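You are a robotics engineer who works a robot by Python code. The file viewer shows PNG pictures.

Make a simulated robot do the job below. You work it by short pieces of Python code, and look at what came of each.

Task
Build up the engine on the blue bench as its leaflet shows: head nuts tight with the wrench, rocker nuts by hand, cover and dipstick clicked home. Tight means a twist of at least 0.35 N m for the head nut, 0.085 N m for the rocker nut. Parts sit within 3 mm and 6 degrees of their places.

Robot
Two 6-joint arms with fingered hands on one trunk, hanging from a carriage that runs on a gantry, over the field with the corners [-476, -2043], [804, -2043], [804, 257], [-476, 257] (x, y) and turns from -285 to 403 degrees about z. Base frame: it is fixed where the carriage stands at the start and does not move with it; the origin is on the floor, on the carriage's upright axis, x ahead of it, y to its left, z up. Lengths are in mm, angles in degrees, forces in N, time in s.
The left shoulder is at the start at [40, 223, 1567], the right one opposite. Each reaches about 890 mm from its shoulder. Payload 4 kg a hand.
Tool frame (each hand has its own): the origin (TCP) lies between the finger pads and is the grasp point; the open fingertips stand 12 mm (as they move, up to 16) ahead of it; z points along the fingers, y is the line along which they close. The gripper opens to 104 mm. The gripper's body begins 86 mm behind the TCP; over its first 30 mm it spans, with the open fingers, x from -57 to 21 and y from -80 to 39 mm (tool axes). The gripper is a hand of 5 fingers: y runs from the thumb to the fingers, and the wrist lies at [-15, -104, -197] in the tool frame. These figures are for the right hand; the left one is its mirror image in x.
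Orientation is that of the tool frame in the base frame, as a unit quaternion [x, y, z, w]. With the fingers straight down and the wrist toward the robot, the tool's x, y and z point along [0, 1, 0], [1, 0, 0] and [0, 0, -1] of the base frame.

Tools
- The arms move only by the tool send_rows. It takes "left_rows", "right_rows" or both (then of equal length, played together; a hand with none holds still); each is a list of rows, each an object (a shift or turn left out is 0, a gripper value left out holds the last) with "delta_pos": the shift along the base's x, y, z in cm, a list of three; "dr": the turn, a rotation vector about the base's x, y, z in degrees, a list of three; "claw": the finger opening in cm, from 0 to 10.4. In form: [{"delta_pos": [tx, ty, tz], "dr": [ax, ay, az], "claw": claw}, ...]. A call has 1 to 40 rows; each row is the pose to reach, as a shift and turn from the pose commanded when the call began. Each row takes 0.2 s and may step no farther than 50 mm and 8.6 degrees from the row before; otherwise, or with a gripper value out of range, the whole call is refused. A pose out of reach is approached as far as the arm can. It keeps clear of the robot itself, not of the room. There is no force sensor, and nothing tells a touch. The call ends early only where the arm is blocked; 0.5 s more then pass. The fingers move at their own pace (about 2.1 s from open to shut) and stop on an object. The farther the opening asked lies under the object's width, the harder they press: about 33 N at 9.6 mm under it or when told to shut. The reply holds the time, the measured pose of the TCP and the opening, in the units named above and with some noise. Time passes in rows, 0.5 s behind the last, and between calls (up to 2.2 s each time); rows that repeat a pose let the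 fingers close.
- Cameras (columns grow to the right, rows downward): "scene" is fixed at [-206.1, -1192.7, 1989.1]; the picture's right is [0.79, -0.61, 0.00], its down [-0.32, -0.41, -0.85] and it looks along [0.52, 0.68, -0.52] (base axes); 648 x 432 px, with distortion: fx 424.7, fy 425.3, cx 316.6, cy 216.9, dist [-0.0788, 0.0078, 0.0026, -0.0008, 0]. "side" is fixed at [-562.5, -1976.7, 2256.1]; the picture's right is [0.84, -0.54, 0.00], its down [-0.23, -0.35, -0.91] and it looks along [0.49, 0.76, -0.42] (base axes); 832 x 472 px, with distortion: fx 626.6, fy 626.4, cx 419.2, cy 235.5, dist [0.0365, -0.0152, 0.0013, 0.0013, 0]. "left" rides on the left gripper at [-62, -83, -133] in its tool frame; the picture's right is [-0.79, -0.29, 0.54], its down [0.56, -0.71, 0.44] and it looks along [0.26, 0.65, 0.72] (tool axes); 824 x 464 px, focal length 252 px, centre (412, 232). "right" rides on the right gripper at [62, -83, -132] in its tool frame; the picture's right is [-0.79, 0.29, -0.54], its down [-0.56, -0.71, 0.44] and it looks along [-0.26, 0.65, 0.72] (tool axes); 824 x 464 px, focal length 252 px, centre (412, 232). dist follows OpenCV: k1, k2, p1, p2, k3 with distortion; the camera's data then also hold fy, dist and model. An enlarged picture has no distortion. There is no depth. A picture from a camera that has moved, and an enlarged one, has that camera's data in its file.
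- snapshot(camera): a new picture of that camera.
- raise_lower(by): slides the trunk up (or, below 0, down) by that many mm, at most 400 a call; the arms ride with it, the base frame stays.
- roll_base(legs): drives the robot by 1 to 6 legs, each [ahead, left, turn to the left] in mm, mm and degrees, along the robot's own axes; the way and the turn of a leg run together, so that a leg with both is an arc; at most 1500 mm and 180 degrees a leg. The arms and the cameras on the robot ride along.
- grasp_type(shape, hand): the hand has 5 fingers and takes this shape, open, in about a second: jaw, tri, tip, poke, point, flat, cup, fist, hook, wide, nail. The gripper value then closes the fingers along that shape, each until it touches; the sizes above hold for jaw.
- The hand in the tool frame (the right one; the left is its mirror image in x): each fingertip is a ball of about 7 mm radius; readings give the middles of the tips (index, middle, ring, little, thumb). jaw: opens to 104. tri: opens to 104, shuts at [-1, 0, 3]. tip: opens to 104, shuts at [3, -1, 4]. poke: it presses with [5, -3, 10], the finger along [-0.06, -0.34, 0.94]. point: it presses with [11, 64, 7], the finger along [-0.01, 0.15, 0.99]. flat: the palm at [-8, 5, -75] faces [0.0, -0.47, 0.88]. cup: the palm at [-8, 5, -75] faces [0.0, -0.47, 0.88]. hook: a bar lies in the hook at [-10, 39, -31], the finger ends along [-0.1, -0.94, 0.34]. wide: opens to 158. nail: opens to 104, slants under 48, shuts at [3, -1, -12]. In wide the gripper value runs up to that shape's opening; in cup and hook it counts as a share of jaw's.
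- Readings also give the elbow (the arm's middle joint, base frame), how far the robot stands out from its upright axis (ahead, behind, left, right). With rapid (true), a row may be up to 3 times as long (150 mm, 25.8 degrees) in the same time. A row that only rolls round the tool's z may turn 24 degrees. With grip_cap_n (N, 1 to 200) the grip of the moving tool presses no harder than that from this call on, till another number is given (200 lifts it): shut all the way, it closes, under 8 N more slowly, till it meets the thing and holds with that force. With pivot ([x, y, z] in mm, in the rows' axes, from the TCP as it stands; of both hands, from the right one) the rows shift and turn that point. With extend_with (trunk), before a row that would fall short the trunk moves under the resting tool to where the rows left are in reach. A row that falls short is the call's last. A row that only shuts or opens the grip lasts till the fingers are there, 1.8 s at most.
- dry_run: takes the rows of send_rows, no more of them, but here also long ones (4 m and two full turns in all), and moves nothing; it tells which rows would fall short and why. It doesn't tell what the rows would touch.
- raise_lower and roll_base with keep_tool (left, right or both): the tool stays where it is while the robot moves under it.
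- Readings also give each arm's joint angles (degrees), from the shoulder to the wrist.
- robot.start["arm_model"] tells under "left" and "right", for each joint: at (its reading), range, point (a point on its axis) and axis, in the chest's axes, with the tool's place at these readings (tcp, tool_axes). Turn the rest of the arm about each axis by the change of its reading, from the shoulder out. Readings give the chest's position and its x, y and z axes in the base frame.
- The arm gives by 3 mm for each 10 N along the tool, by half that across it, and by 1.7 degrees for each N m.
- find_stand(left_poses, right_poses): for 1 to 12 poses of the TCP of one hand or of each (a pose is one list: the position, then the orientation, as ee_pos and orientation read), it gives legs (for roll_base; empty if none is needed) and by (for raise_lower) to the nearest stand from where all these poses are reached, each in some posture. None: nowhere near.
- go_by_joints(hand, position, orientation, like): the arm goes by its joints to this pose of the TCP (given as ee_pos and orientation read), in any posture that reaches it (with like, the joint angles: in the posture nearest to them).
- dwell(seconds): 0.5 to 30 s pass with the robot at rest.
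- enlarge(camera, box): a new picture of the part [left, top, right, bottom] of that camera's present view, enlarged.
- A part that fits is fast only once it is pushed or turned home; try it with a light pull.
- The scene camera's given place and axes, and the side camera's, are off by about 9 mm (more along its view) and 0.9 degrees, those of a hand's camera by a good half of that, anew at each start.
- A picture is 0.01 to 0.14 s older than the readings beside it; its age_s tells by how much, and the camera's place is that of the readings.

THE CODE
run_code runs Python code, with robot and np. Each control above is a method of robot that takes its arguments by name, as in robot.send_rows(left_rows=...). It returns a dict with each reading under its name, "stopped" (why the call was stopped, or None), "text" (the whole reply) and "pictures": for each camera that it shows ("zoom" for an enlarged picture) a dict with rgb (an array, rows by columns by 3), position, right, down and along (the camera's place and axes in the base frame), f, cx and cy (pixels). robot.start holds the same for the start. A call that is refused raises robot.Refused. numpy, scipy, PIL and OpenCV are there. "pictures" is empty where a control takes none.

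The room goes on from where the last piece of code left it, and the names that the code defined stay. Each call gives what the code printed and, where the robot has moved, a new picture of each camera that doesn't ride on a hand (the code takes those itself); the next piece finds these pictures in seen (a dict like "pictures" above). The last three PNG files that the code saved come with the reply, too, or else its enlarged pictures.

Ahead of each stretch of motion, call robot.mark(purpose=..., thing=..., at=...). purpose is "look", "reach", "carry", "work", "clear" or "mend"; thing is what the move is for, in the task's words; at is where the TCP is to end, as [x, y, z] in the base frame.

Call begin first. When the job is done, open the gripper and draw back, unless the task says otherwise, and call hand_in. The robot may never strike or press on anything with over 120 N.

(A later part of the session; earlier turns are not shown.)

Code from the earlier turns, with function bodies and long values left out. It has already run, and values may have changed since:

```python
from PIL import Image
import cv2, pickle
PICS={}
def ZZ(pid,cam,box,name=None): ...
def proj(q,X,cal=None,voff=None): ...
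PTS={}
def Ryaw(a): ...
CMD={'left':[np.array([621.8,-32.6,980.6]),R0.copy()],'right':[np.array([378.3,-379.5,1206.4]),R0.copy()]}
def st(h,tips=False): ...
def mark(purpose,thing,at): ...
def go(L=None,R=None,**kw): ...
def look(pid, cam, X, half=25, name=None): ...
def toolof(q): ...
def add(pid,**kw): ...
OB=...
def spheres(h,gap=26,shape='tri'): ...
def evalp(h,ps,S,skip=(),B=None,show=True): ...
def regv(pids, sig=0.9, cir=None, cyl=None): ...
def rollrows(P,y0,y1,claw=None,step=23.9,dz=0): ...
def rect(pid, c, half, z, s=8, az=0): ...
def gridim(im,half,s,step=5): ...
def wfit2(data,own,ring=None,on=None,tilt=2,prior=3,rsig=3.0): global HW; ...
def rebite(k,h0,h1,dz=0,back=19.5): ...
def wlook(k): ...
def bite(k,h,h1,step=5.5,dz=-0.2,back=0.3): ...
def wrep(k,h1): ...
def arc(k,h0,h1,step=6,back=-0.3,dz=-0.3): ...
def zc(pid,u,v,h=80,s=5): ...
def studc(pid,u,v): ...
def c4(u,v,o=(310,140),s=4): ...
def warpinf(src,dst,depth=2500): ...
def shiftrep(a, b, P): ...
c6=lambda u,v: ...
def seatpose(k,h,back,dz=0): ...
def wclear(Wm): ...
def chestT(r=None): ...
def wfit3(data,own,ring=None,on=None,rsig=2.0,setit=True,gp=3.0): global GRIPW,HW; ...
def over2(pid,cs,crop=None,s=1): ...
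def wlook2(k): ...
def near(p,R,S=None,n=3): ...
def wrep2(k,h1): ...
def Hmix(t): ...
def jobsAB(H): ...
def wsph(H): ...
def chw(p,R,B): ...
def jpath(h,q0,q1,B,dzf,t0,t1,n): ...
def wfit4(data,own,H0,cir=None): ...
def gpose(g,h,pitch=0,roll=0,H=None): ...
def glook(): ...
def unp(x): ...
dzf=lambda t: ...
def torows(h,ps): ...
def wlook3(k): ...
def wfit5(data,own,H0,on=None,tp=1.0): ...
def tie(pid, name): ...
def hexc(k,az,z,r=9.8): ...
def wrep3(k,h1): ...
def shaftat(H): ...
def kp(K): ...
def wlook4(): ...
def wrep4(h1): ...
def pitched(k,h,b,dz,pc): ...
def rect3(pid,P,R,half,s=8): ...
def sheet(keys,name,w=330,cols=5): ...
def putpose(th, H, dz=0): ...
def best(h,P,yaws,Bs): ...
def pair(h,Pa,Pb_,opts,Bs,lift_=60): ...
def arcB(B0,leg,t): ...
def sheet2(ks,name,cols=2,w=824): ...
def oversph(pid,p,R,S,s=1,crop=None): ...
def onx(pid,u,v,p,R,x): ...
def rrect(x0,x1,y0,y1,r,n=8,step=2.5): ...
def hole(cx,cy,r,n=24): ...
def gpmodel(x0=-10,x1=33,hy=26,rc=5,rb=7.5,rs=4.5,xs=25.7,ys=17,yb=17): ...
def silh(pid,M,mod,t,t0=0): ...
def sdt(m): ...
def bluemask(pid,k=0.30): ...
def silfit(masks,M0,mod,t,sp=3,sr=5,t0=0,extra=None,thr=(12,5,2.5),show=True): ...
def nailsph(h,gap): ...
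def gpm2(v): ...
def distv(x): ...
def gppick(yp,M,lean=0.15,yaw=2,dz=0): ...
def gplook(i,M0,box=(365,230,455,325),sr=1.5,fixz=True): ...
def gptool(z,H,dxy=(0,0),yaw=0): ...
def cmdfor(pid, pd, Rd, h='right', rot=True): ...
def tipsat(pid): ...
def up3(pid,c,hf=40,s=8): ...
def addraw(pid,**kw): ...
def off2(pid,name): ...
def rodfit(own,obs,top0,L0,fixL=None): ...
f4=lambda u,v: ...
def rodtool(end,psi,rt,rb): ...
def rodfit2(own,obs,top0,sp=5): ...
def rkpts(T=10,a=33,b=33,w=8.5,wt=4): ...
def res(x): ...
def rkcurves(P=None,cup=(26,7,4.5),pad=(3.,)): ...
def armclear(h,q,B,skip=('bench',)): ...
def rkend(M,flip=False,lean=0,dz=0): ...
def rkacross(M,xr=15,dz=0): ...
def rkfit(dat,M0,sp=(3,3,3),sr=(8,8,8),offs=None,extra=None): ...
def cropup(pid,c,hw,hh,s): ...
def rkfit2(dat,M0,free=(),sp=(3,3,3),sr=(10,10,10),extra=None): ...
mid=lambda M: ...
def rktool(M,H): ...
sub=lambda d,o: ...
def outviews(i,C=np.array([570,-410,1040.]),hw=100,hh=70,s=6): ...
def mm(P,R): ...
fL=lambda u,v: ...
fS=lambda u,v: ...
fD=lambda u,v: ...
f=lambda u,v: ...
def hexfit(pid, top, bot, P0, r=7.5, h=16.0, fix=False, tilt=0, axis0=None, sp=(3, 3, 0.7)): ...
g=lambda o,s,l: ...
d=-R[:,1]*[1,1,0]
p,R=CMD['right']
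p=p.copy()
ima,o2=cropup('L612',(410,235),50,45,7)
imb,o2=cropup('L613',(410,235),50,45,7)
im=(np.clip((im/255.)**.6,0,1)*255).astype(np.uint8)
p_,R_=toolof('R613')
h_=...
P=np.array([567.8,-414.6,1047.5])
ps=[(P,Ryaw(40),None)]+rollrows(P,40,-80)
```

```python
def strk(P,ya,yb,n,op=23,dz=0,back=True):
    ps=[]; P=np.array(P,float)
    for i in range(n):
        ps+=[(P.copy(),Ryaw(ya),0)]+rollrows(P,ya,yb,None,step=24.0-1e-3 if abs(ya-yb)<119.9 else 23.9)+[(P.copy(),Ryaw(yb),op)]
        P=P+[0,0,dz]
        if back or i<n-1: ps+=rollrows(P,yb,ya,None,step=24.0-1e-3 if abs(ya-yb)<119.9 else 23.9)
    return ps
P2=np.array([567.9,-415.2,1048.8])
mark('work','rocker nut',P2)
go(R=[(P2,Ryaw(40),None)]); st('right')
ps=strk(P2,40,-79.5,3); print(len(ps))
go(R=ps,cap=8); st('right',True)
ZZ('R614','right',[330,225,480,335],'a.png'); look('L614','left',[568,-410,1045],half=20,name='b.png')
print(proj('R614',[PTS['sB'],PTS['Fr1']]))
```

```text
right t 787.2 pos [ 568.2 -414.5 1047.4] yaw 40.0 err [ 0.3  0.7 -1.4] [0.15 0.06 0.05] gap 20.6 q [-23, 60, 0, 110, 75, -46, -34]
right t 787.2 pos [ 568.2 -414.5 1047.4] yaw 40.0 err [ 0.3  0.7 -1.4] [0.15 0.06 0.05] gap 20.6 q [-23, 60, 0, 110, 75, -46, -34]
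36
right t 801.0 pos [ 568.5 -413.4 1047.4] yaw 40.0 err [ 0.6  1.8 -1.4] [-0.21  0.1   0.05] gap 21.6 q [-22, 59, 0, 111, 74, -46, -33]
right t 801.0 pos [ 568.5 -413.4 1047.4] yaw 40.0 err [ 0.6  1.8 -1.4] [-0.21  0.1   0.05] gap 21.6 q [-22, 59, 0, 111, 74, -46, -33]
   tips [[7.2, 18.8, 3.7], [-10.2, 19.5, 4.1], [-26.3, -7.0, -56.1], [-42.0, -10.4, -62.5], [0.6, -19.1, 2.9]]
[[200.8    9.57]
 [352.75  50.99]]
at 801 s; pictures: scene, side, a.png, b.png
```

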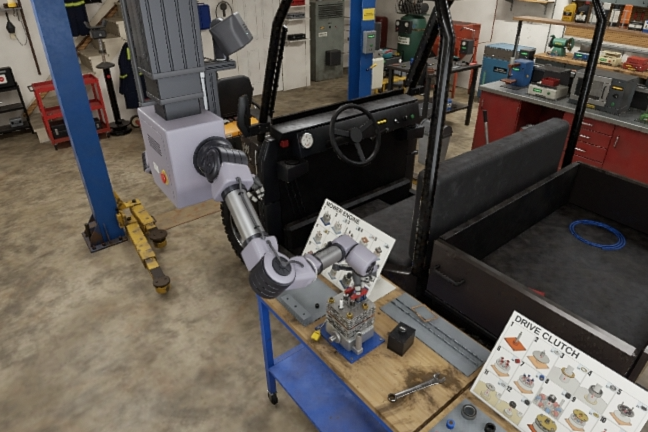

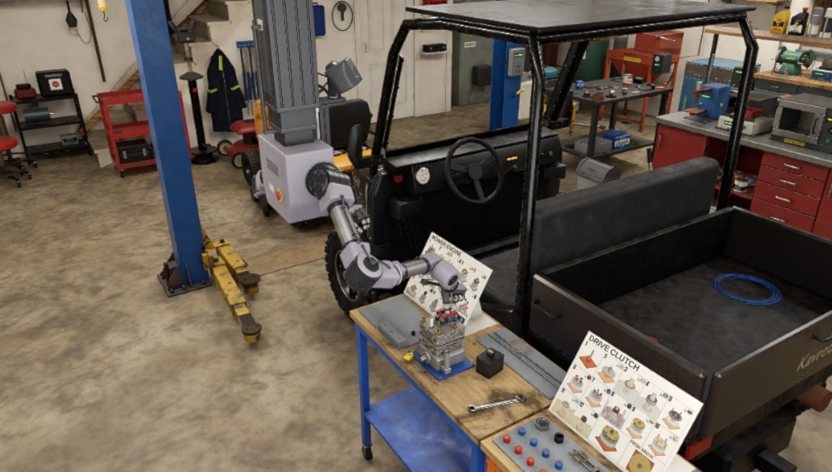

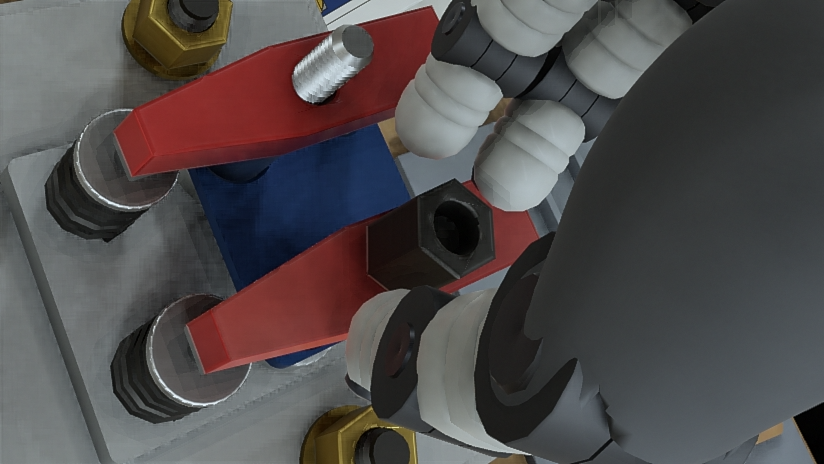

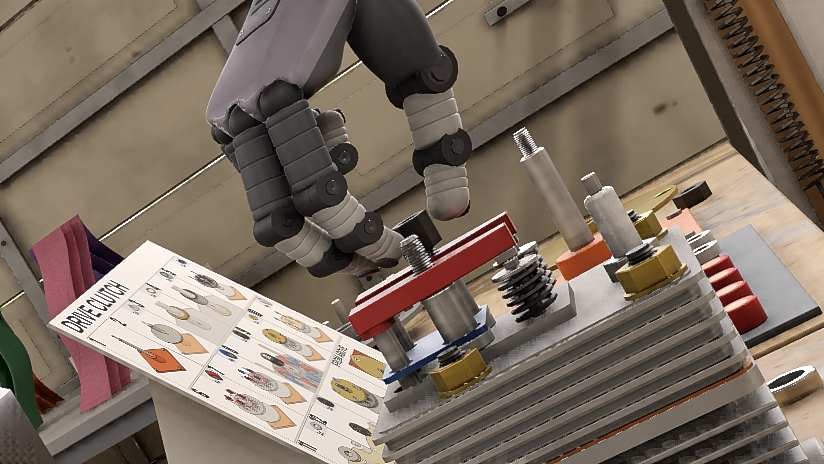

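```python
def chk(pid,pts,top,bot,stud,z0):
    add(pid,**pts); regv([pid],sig=1.5); p_,R_=toolof(pid)
    h_=hexfit(pid,top,bot,[*PTS[stud][:2],z0],r=8.06,h=15.6,fix=True,tilt=.5,sp=(.15,.15,5))
    print('tool',p_.round(1),'cmd-tool',(CMD['right'][0]-p_).round(1),'nut in tool',(R_.T@(h_[0]-p_)).round(1)); return h_
h_=chk('R614',dict(sB=(198,0.5),Fr1=(357,41),sC=(390,445.5)),[(455.5,179),(492,208),(495,258),(460,280),(421,249),(419,199)],[(366,226),(368,273)],'Fr2',1047)
im=rect('R614',(565,-398),40,1028.7,s=10); gridim(im,40,10).save('a.png')
```

```text
R614 off [-1.96 -1.85  1.05] [-0.06 -0.02 -0.04] res [ 3.8  0.2 -3.2 -1.   0.2  1.2]
top [ 567.78 -415.9  1048.68] az 4.7 r 8.07 h 15.62 tilt [ 0.2 -0.8] rms 1.04
tool [ 566.  -415.2 1050.1] cmd-tool [ 1.9 -0.  -1.3] nut in tool [-1.7  0.9  1.4]
at 801 s; pictures: a.png
```

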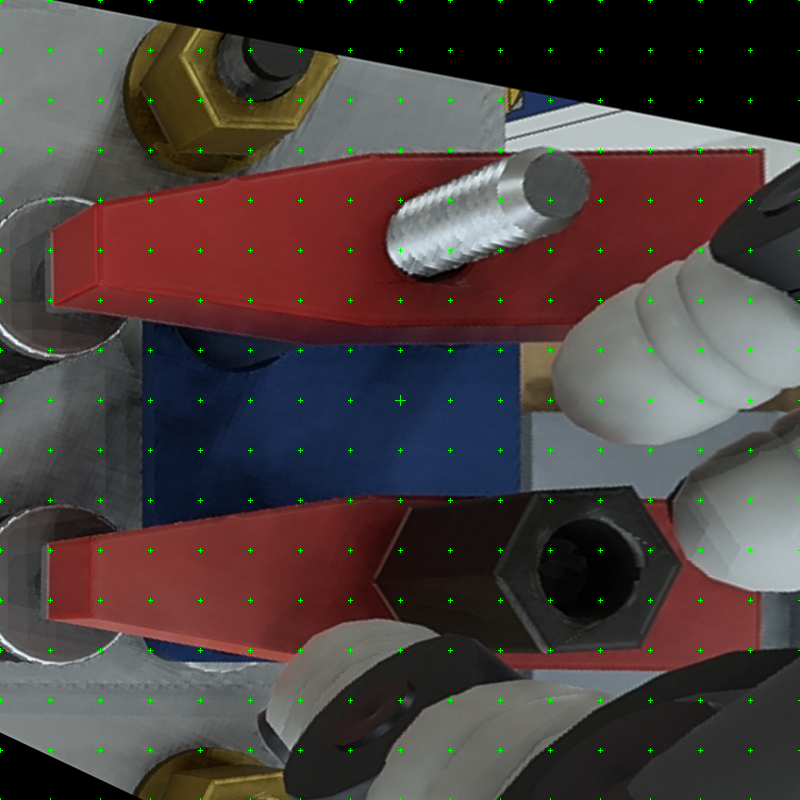

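```python
def alignL(pid,ref='L613',box=(430,255,560,345)):
    a=cv2.cvtColor(PICS[ref]['rgb'],cv2.COLOR_RGB2GRAY).astype(np.float32); b=cv2.cvtColor(PICS[pid]['rgb'],cv2.COLOR_RGB2GRAY).astype(np.float32)
    m=np.zeros(a.shape,np.uint8); m[255:440,430:780]=1; m[:290,:470]=0
    W=np.eye(2,3,dtype=np.float32); t=cv2.matchTemplate(b,a[box[1]:box[3],box[0]:box[2]],cv2.TM_CCOEFF_NORMED); y,x=np.unravel_index(t.argmax(),t.shape); W[0,2]=x-box[0]; W[1,2]=y-box[1]
    a2=a[255:440,430:780]; W0=W.copy(); W0[0,2]+=430; W0[1,2]+=255
    cc,W1=cv2.findTransformECC(a2,b,W0,cv2.MOTION_AFFINE,(3,100,1e-6),None,3)
    W1=W1.copy(); W1[:,2]-=W1[:,:2]@[430,255]
    return cv2.warpAffine(PICS[pid]['rgb'],W1,(a.shape[1],a.shape[0]),flags=cv2.INTER_CUBIC|cv2.WARP_INVERSE_MAP),W1
def Lrow(pids,c=(418,232),hw=34,hh=36,s=8,name='b.png',ref='L613'):
    o=[]
    for k in pids:
        im,W=alignL(k,ref); im=im[c[1]-hh:c[1]+hh,c[0]-hw:c[0]+hw]; im=cv2.resize(im,None,fx=s,fy=s,interpolation=cv2.INTER_CUBIC); o.append((np.clip((im/255.)**.6,0,1)*255).astype(np.uint8))
    Image.fromarray(np.hstack(o)).save(name)
Lrow(['L613','L614'])
print(np.linalg.norm(proj('L613',[567.8,-414.6,1049])-proj('L613',[567.8,-414.6,1048])))
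```

```text
2.1925795730074946
at 801 s; pictures: b.png
```

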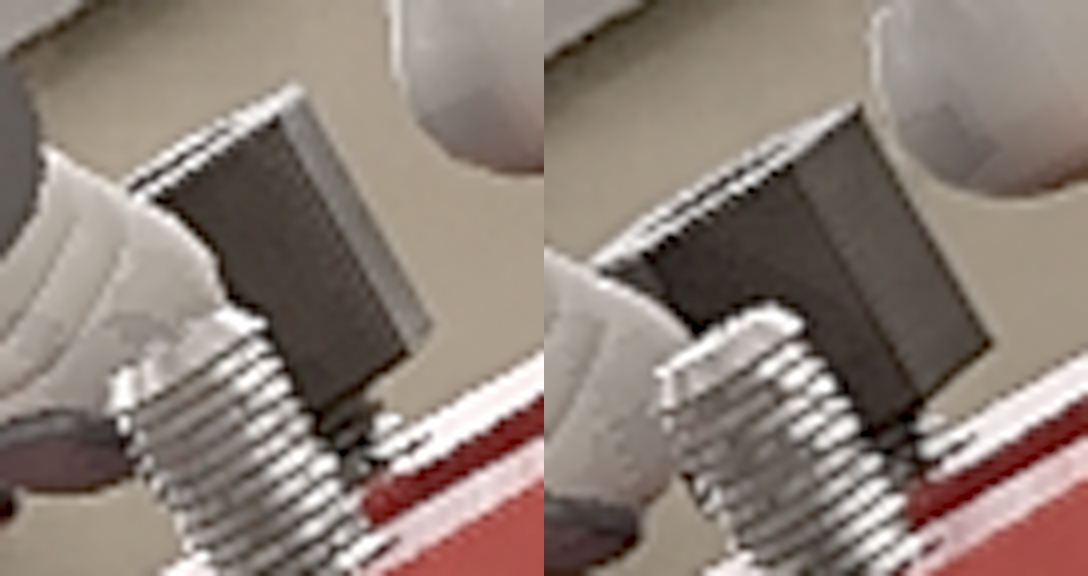

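```python
P2=np.array([567.9,-415.2,1047.9])
go(R=strk(P2,40,-79.5,3,dz=-.42),cap=8); P2=CMD['right'][0].copy()
go(R=strk(P2,40,-79.5,3,dz=-.42),cap=8); st('right',True)
ZZ('R615','right',[320,215,490,345],'a.png'); look('L615','left',[568,-410,1045],half=20)
Lrow(['L614','L615'])
```

```text
right t 814.7 pos [ 568.2 -416.2 1045.9] yaw 39.9 err [ 0.3  -1.   -0.74] [-0.16  0.2  -0.05] gap 24.0 q [-22, 59, 0, 110, 74, -47, -34]
right t 828.2 pos [ 566.9 -415.  1043.8] yaw 40.1 err [-1.    0.2  -1.58] [0.15 0.06 0.1 ] gap 25.4 q [-22, 59, 0, 110, 74, -46, -34]
right t 828.2 pos [ 566.9 -415.  1043.8] yaw 40.1 err [-1.    0.2  -1.58] [0.15 0.06 0.1 ] gap 25.4 q [-22, 59, 0, 110, 74, -46, -34]
   tips [[7.2, 18.8, 3.7], [-9.8, 17.7, 3.2], [-25.3, -7.7, -55.9], [-42.0, -10.4, -62.5], [0.6, -19.1, 2.9]]
at 828 s; pictures: scene, side, a.png, b.png
```

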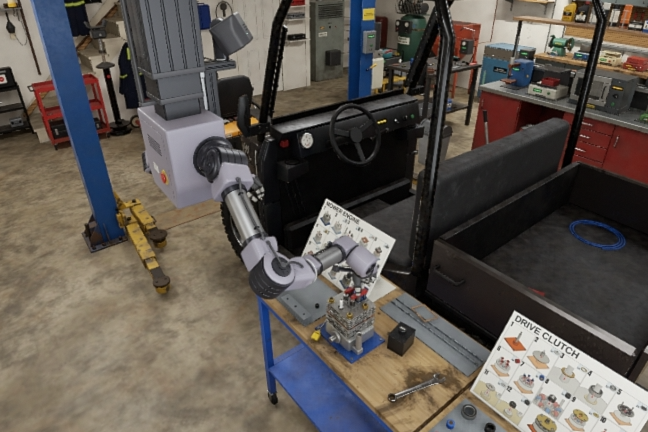

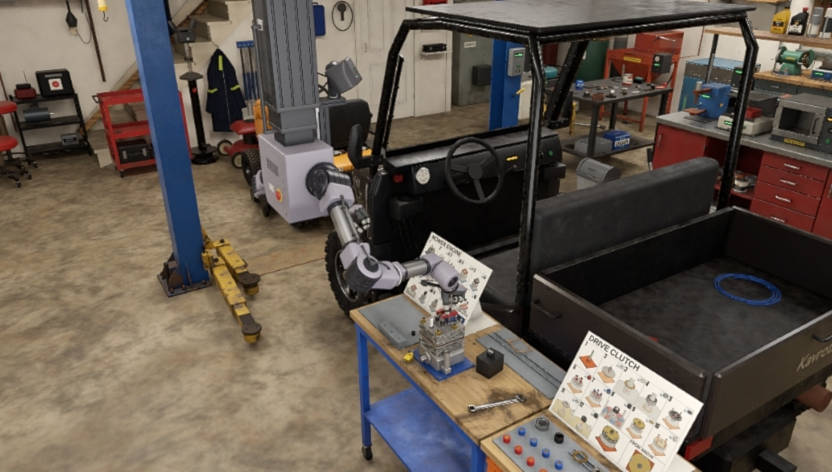

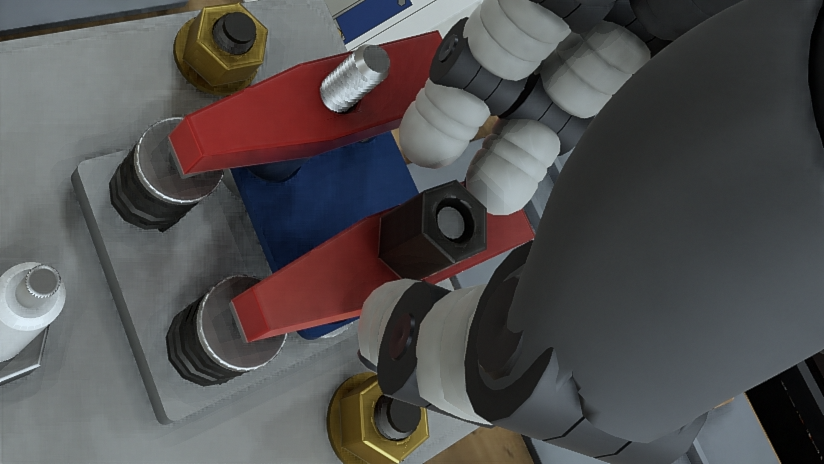

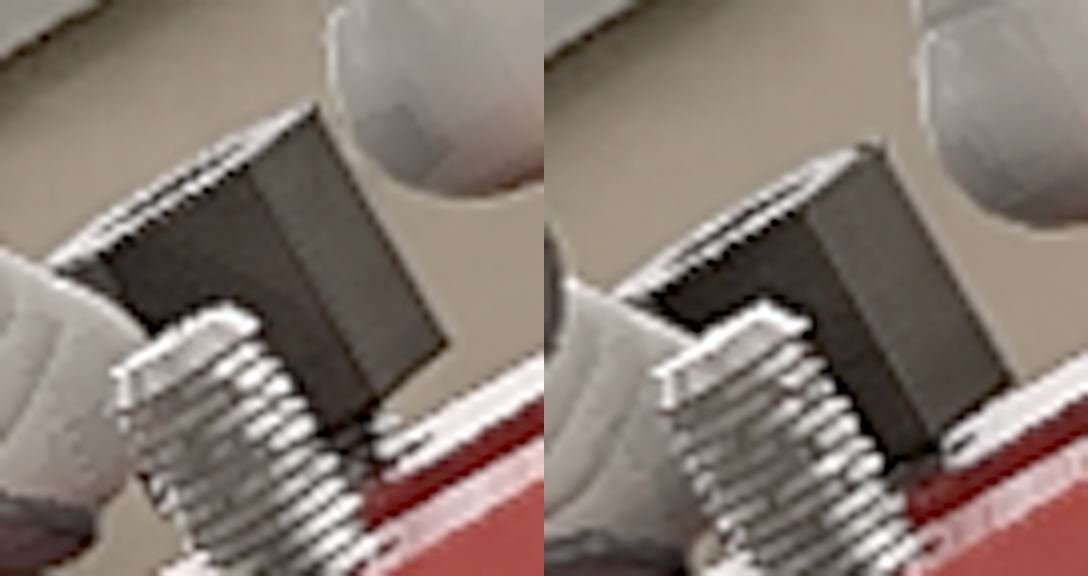

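```python
P2=np.array([567.9,-415.2,1045.6])
go(R=strk(P2,40,-79.5,1),cap=8); st('right',True)
ZZ('R616','right',[320,215,490,345]); look('L616','left',[568,-410,1045],half=20)
Lrow(['L615','L616'])
ims=[cropup(k,(400,240),170,110,3)[0] for k in('R615','R616')]; Image.fromarray(np.vstack(ims)).save('a.png')
```

```text
right t 832.9 pos [ 568.7 -414.9 1044.4] yaw 39.9 err [ 0.8  0.3 -1.2] [-0.1   0.05 -0.05] gap 24.4 q [-22, 59, 0, 110, 74, -46, -34]
right t 832.9 pos [ 568.7 -414.9 1044.4] yaw 39.9 err [ 0.8  0.3 -1.2] [-0.1   0.05 -0.05] gap 24.4 q [-22, 59, 0, 110, 74, -46, -34]
   tips [[7.2, 18.8, 3.7], [-9.9, 18.6, 3.6], [-26.4, -6.1, -54.5], [-42.0, -10.4, -62.5], [-0.2, -19.9, 2.4]]
at 833 s; pictures: scene, side, b.png, a.png
```

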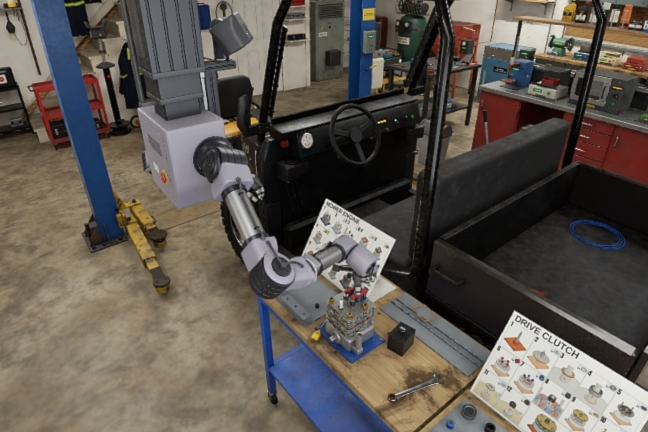

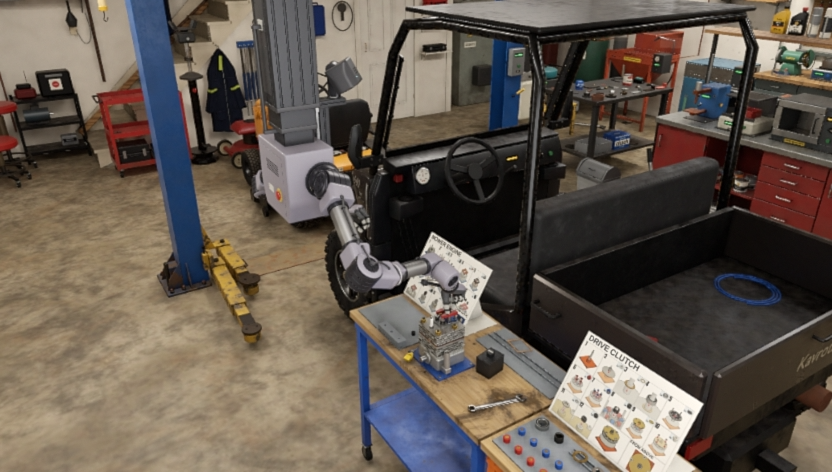

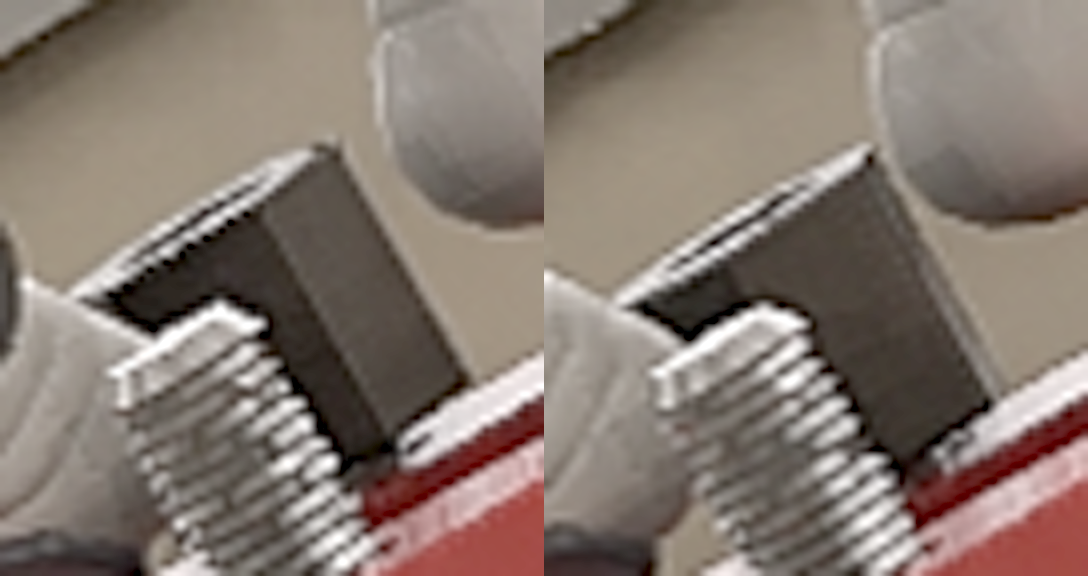

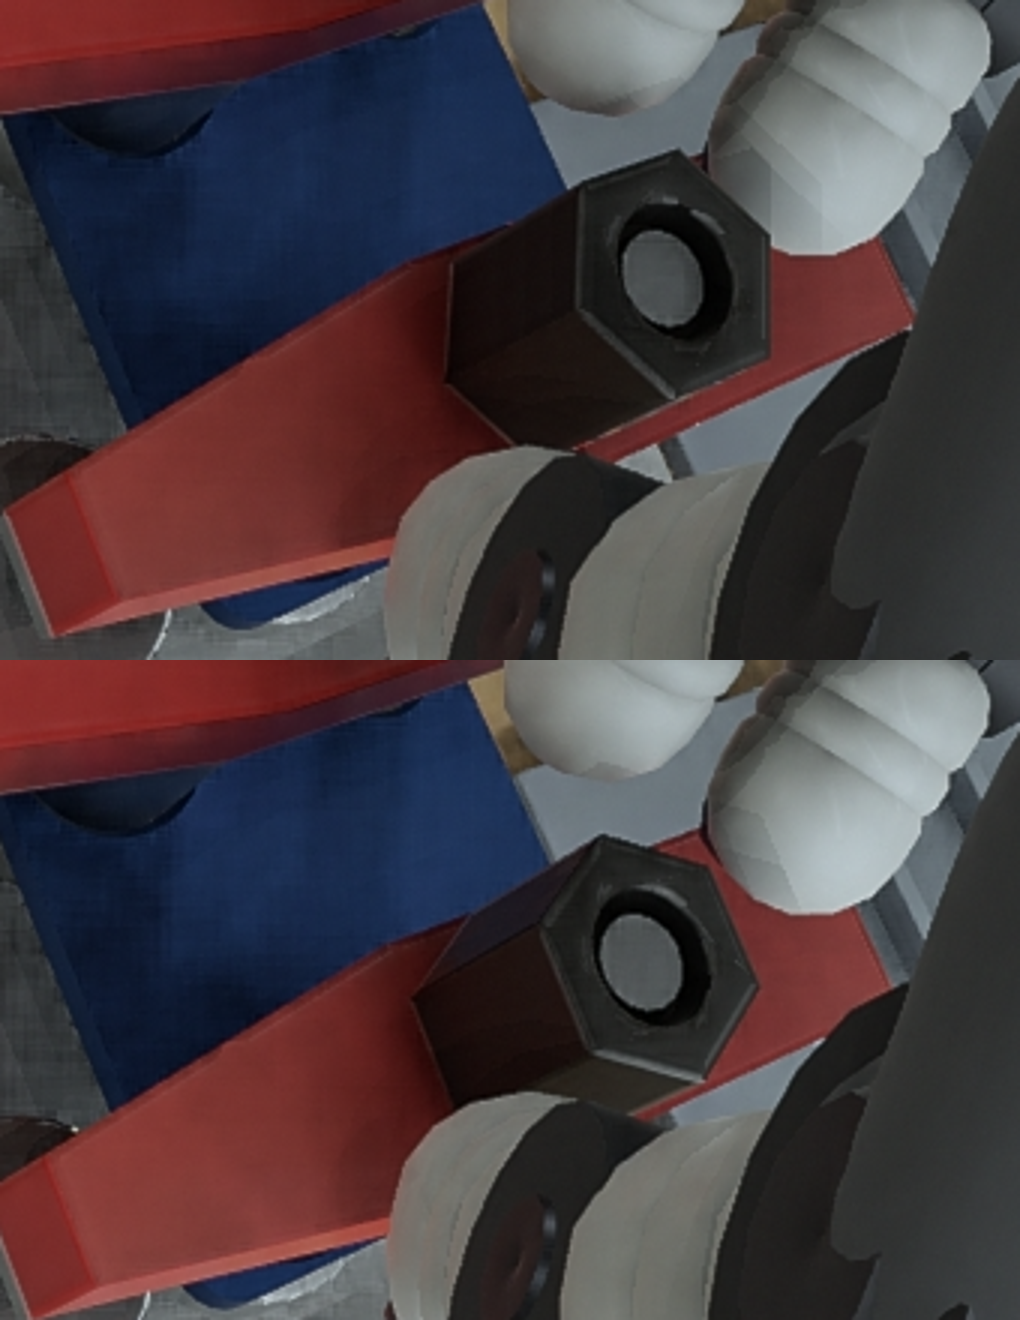

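```python
go(R=strk(P2,40,-79.5,2),cap=8); st('right',True)
ZZ('R617','right',[320,215,490,345]); look('L617','left',[568,-410,1045],half=20)
Lrow(['L616','L617'])
ims=[cropup(k,(400,240),170,110,3)[0] for k in('R616','R617')]; Image.fromarray(np.vstack(ims)).save('a.png')
```

```text
right t 841.8 pos [ 567.6 -414.3 1043.7] yaw 39.7 err [-0.3  0.9 -1.9] [-0.05 -0.1  -0.31] gap 22.5 q [-22, 59, 0, 110, 74, -46, -34]
right t 841.8 pos [ 567.6 -414.3 1043.7] yaw 39.7 err [-0.3  0.9 -1.9] [-0.05 -0.1  -0.31] gap 22.5 q [-22, 59, 0, 110, 74, -46, -34]
   tips [[7.2, 18.8, 3.7], [-9.9, 18.6, 3.6], [-26.4, -6.1, -54.5], [-42.0, -10.4, -62.5], [-0.8, -19.7, 3.3]]
at 842 s; pictures: scene, side, b.png, a.png
```

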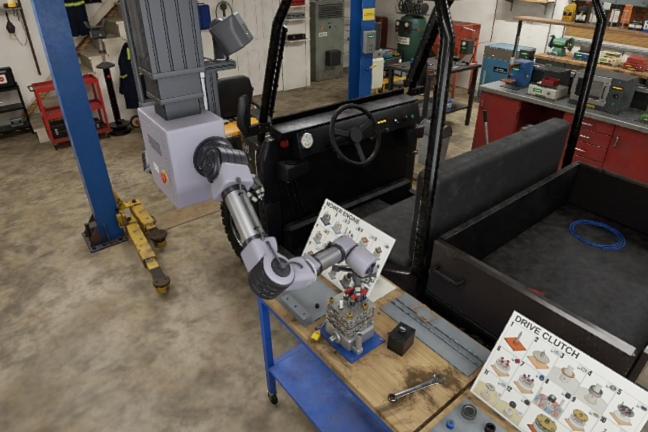

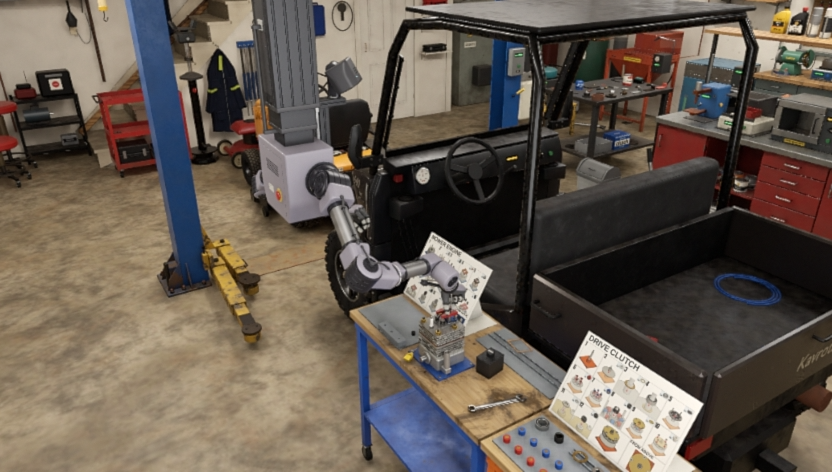

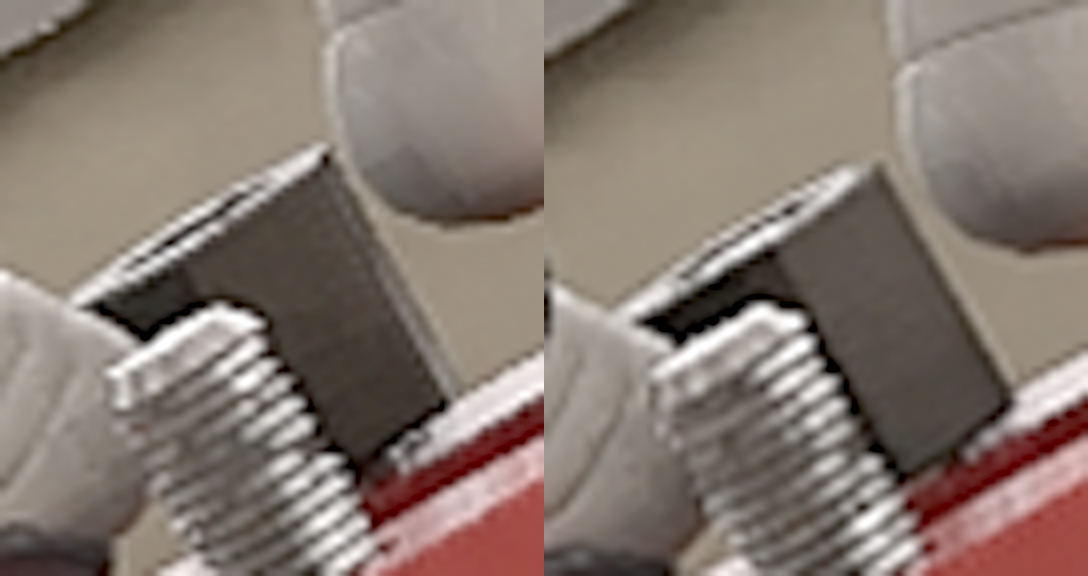

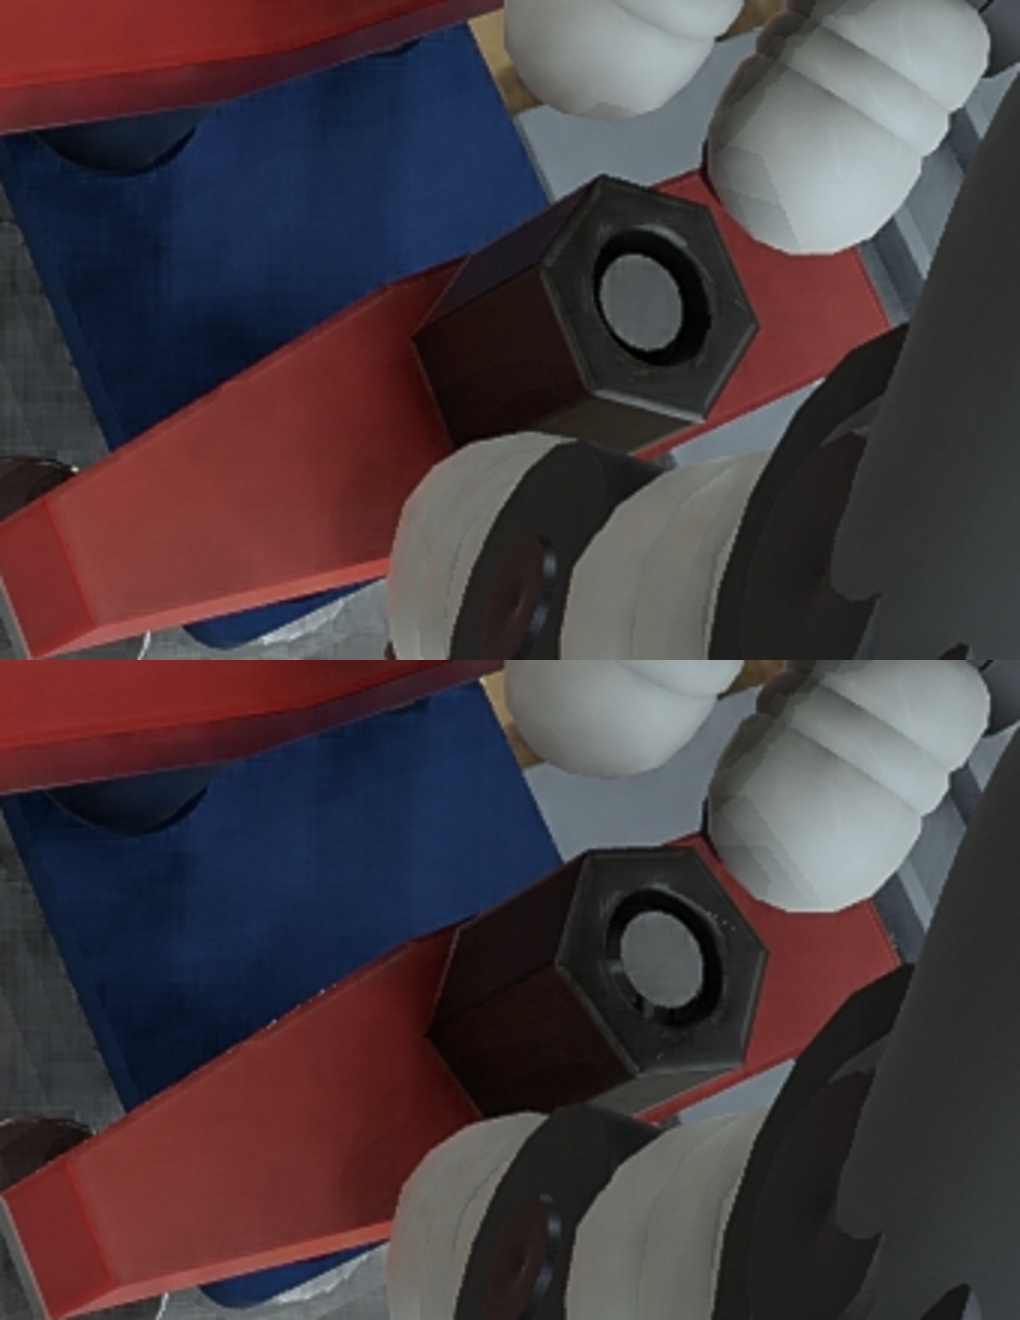

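```python
P2=np.array([567.9,-415.2,1045.3])
go(R=[(P2,Ryaw(40),0)],cap=14); st('right',True)
ZZ('R618','right',[345,235,475,320]); look('L618','left',[568,-410,1045],half=20)
go(R=rollrows(P2,40,-7.7)); st('right',True)
ZZ('R619','right',[345,235,475,320]); look('L619','left',[568,-410,1045],half=20)
Lrow(['L618','L619'])
def gam(im,g=.6): return (np.clip((im/255.)**g,0,1)*255).astype(np.uint8)
ims=[gam(cropup(k,(420,230),170,110,3)[0]) for k in('R618','R619')]; Image.fromarray(np.vstack(ims)).save('a.png')
```

```text
right t 843.1 pos [ 567.6 -414.1 1043.5] yaw 39.8 err [-0.3  1.1 -1.8] [ 0.1  -0.05 -0.21] gap 7.7 q [-22, 59, 0, 110, 74, -46, -34]
right t 843.1 pos [ 567.6 -414.1 1043.5] yaw 39.8 err [-0.3  1.1 -1.8] [ 0.1  -0.05 -0.21] gap 7.7 q [-22, 59, 0, 110, 74, -46, -34]
   tips [[6.0, 9.3, 3.7], [-10.5, 9.3, 4.1], [-26.0, -6.3, -57.5], [-42.1, -9.8, -63.7], [-0.2, -13.1, 3.3]]
right t 844.1 pos [ 568.3 -414.  1044.9] yaw -8.0 err [ 0.4  1.2 -0.4] [ 0.31 -0.18 -0.25] gap 7.7 q [-26, 42, 0, 118, 19, -52, 31]
right t 844.1 pos [ 568.3 -414.  1044.9] yaw -8.0 err [ 0.4  1.2 -0.4] [ 0.31 -0.18 -0.25] gap 7.7 q [-26, 42, 0, 118, 19, -52, 31]
   tips [[6.0, 9.3, 3.7], [-10.4, 10.6, 3.6], [-27.0, -7.2, -65.1], [-42.9, -7.7, -70.1], [-0.3, -11.9, 1.5]]
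at 844 s; pictures: scene, side, b.png, a.png
```

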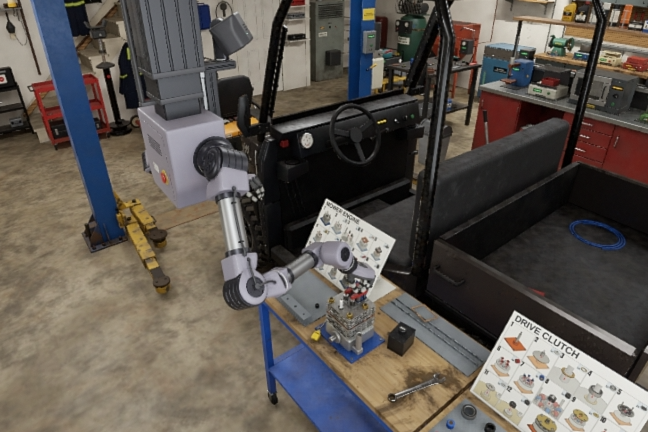

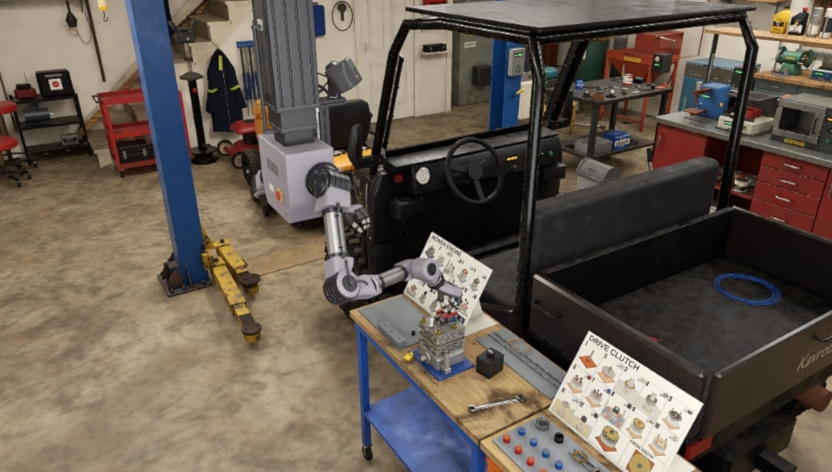

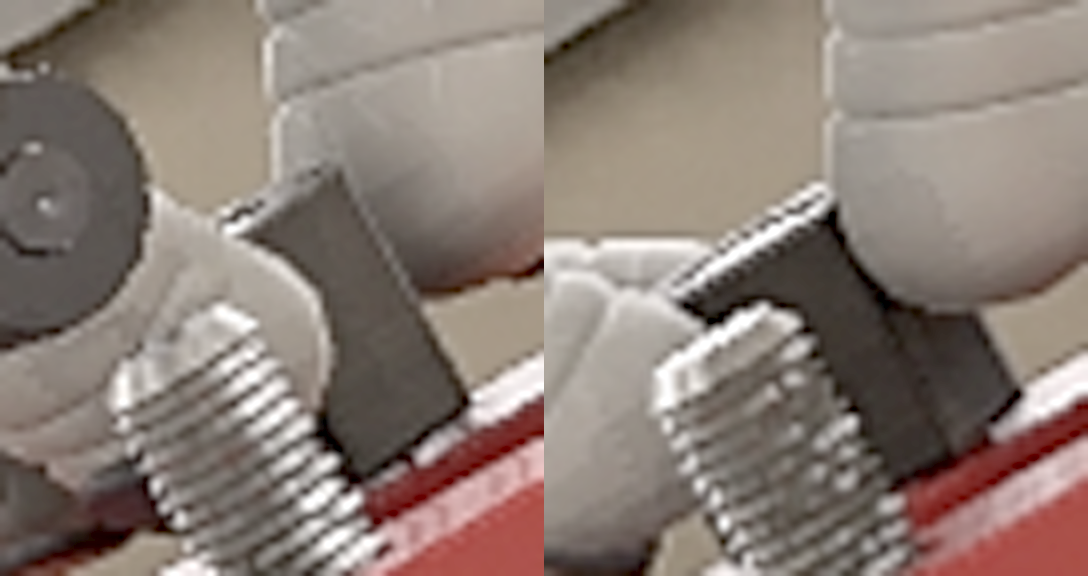

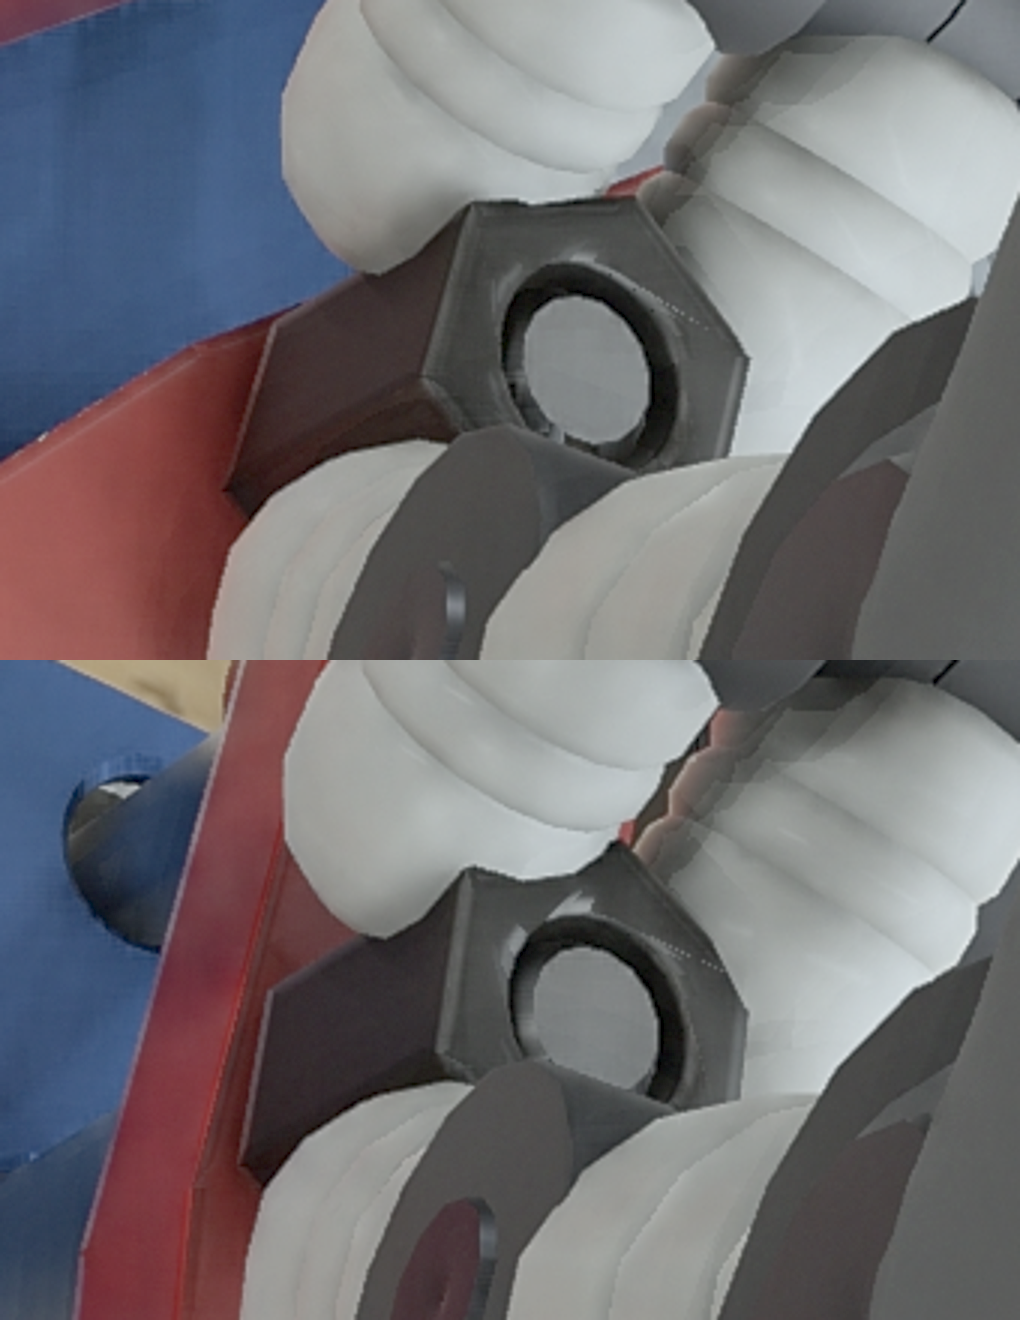

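```python
go(R=rollrows(P2,-7.7,-55.4)); st('right',True)
ZZ('R620','right',[345,235,475,320]); look('L620','left',[568,-410,1045],half=20)
Lrow(['L619','L620'])
ims=[gam(cropup(k,(420,230),170,110,3)[0]) for k in('R619','R620')]; Image.fromarray(np.vstack(ims)).save('a.png')
```

```text
right t 845.0 pos [ 567.8 -414.8 1044.7] yaw -55.8 err [-0.1  0.4 -0.6] [ 0.1  -0.33 -0.41] gap 7.6 q [-14, 18, 0, 114, -15, -80, 61]
right t 845.0 pos [ 567.8 -414.8 1044.7] yaw -55.8 err [-0.1  0.4 -0.6] [ 0.1  -0.33 -0.41] gap 7.6 q [-14, 18, 0, 114, -15, -80, 61]
   tips [[6.0, 9.3, 3.7], [-10.7, 9.5, 3.5], [-27.1, -6.5, -66.0], [-42.9, -7.7, -70.1], [-0.3, -11.9, 1.5]]
at 845 s; pictures: scene, side, b.png, a.png
```

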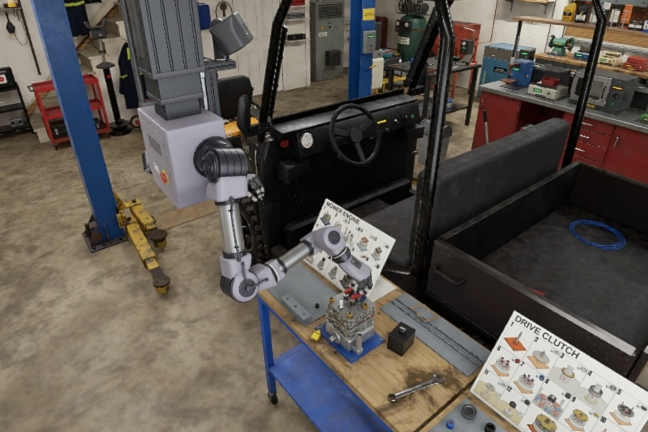

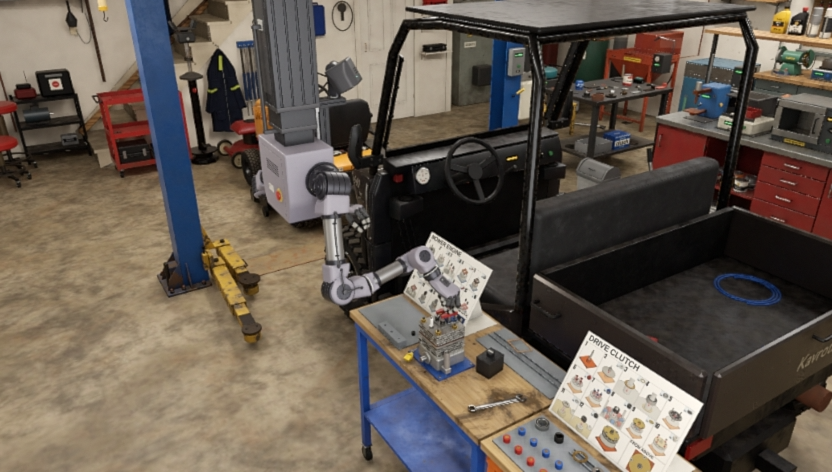

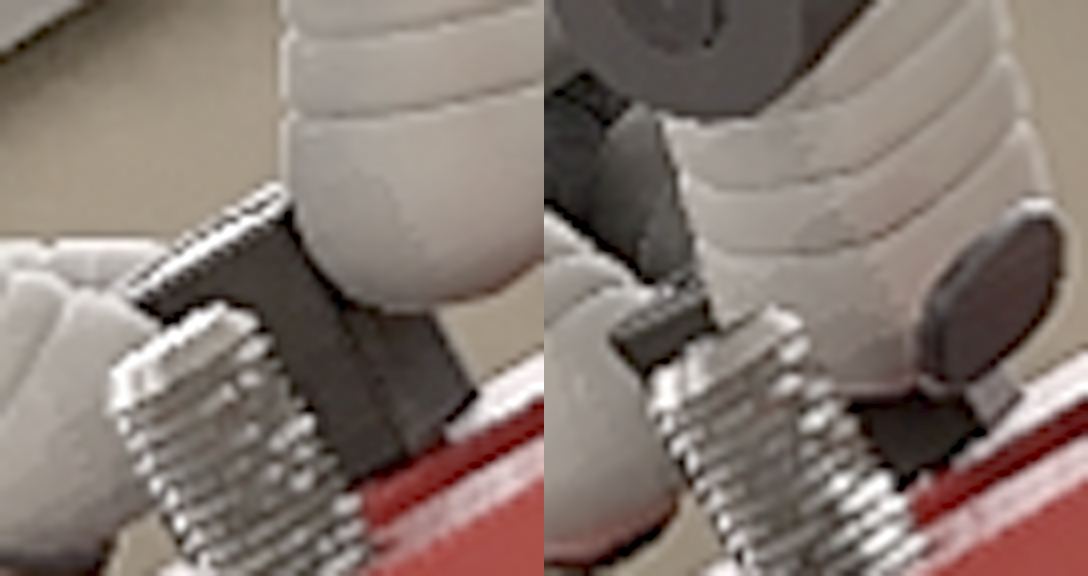

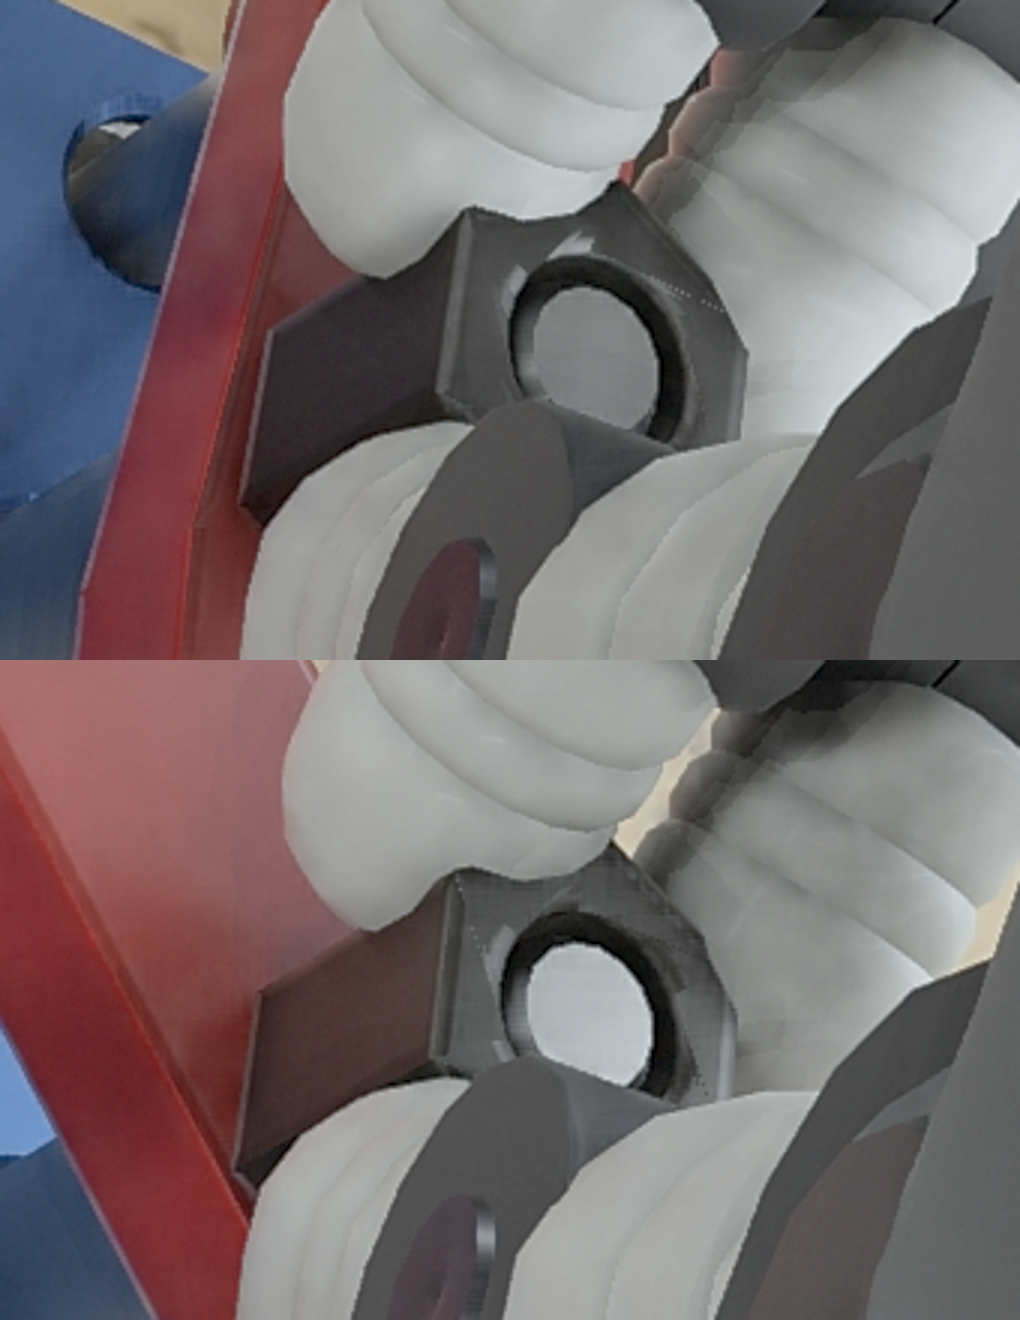

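```python
go(R=rollrows(P2,-55.4,-79.2)); st('right',True)
ZZ('R621','right',[345,235,475,320]); ZZ('R621w','right',[320,215,490,345],'c.png'); look('L621','left',[568,-410,1045],half=20)
ims=[gam(cropup(k,(420,230),170,110,3)[0]) for k in('R620','R621')]; Image.fromarray(np.vstack(ims)).save('a.png')
```

```text
right t 845.7 pos [ 567.9 -415.2 1045.1] yaw -79.2 err [ 0.   0.  -0.2] [ 0.02 -0.23 -0.02] gap 7.3 q [-6, 11, 0, 107, -25, -93, 76]
right t 845.7 pos [ 567.9 -415.2 1045.1] yaw -79.2 err [ 0.   0.  -0.2] [ 0.02 -0.23 -0.02] gap 7.3 q [-6, 11, 0, 107, -25, -93, 76]
   tips [[6.0, 9.3, 3.7], [-10.7, 9.5, 3.5], [-27.9, -5.1, -65.9], [-42.9, -6.8, -71.5], [-0.3, -11.9, 1.5]]
at 846 s; pictures: scene, side, c.png, a.png
```

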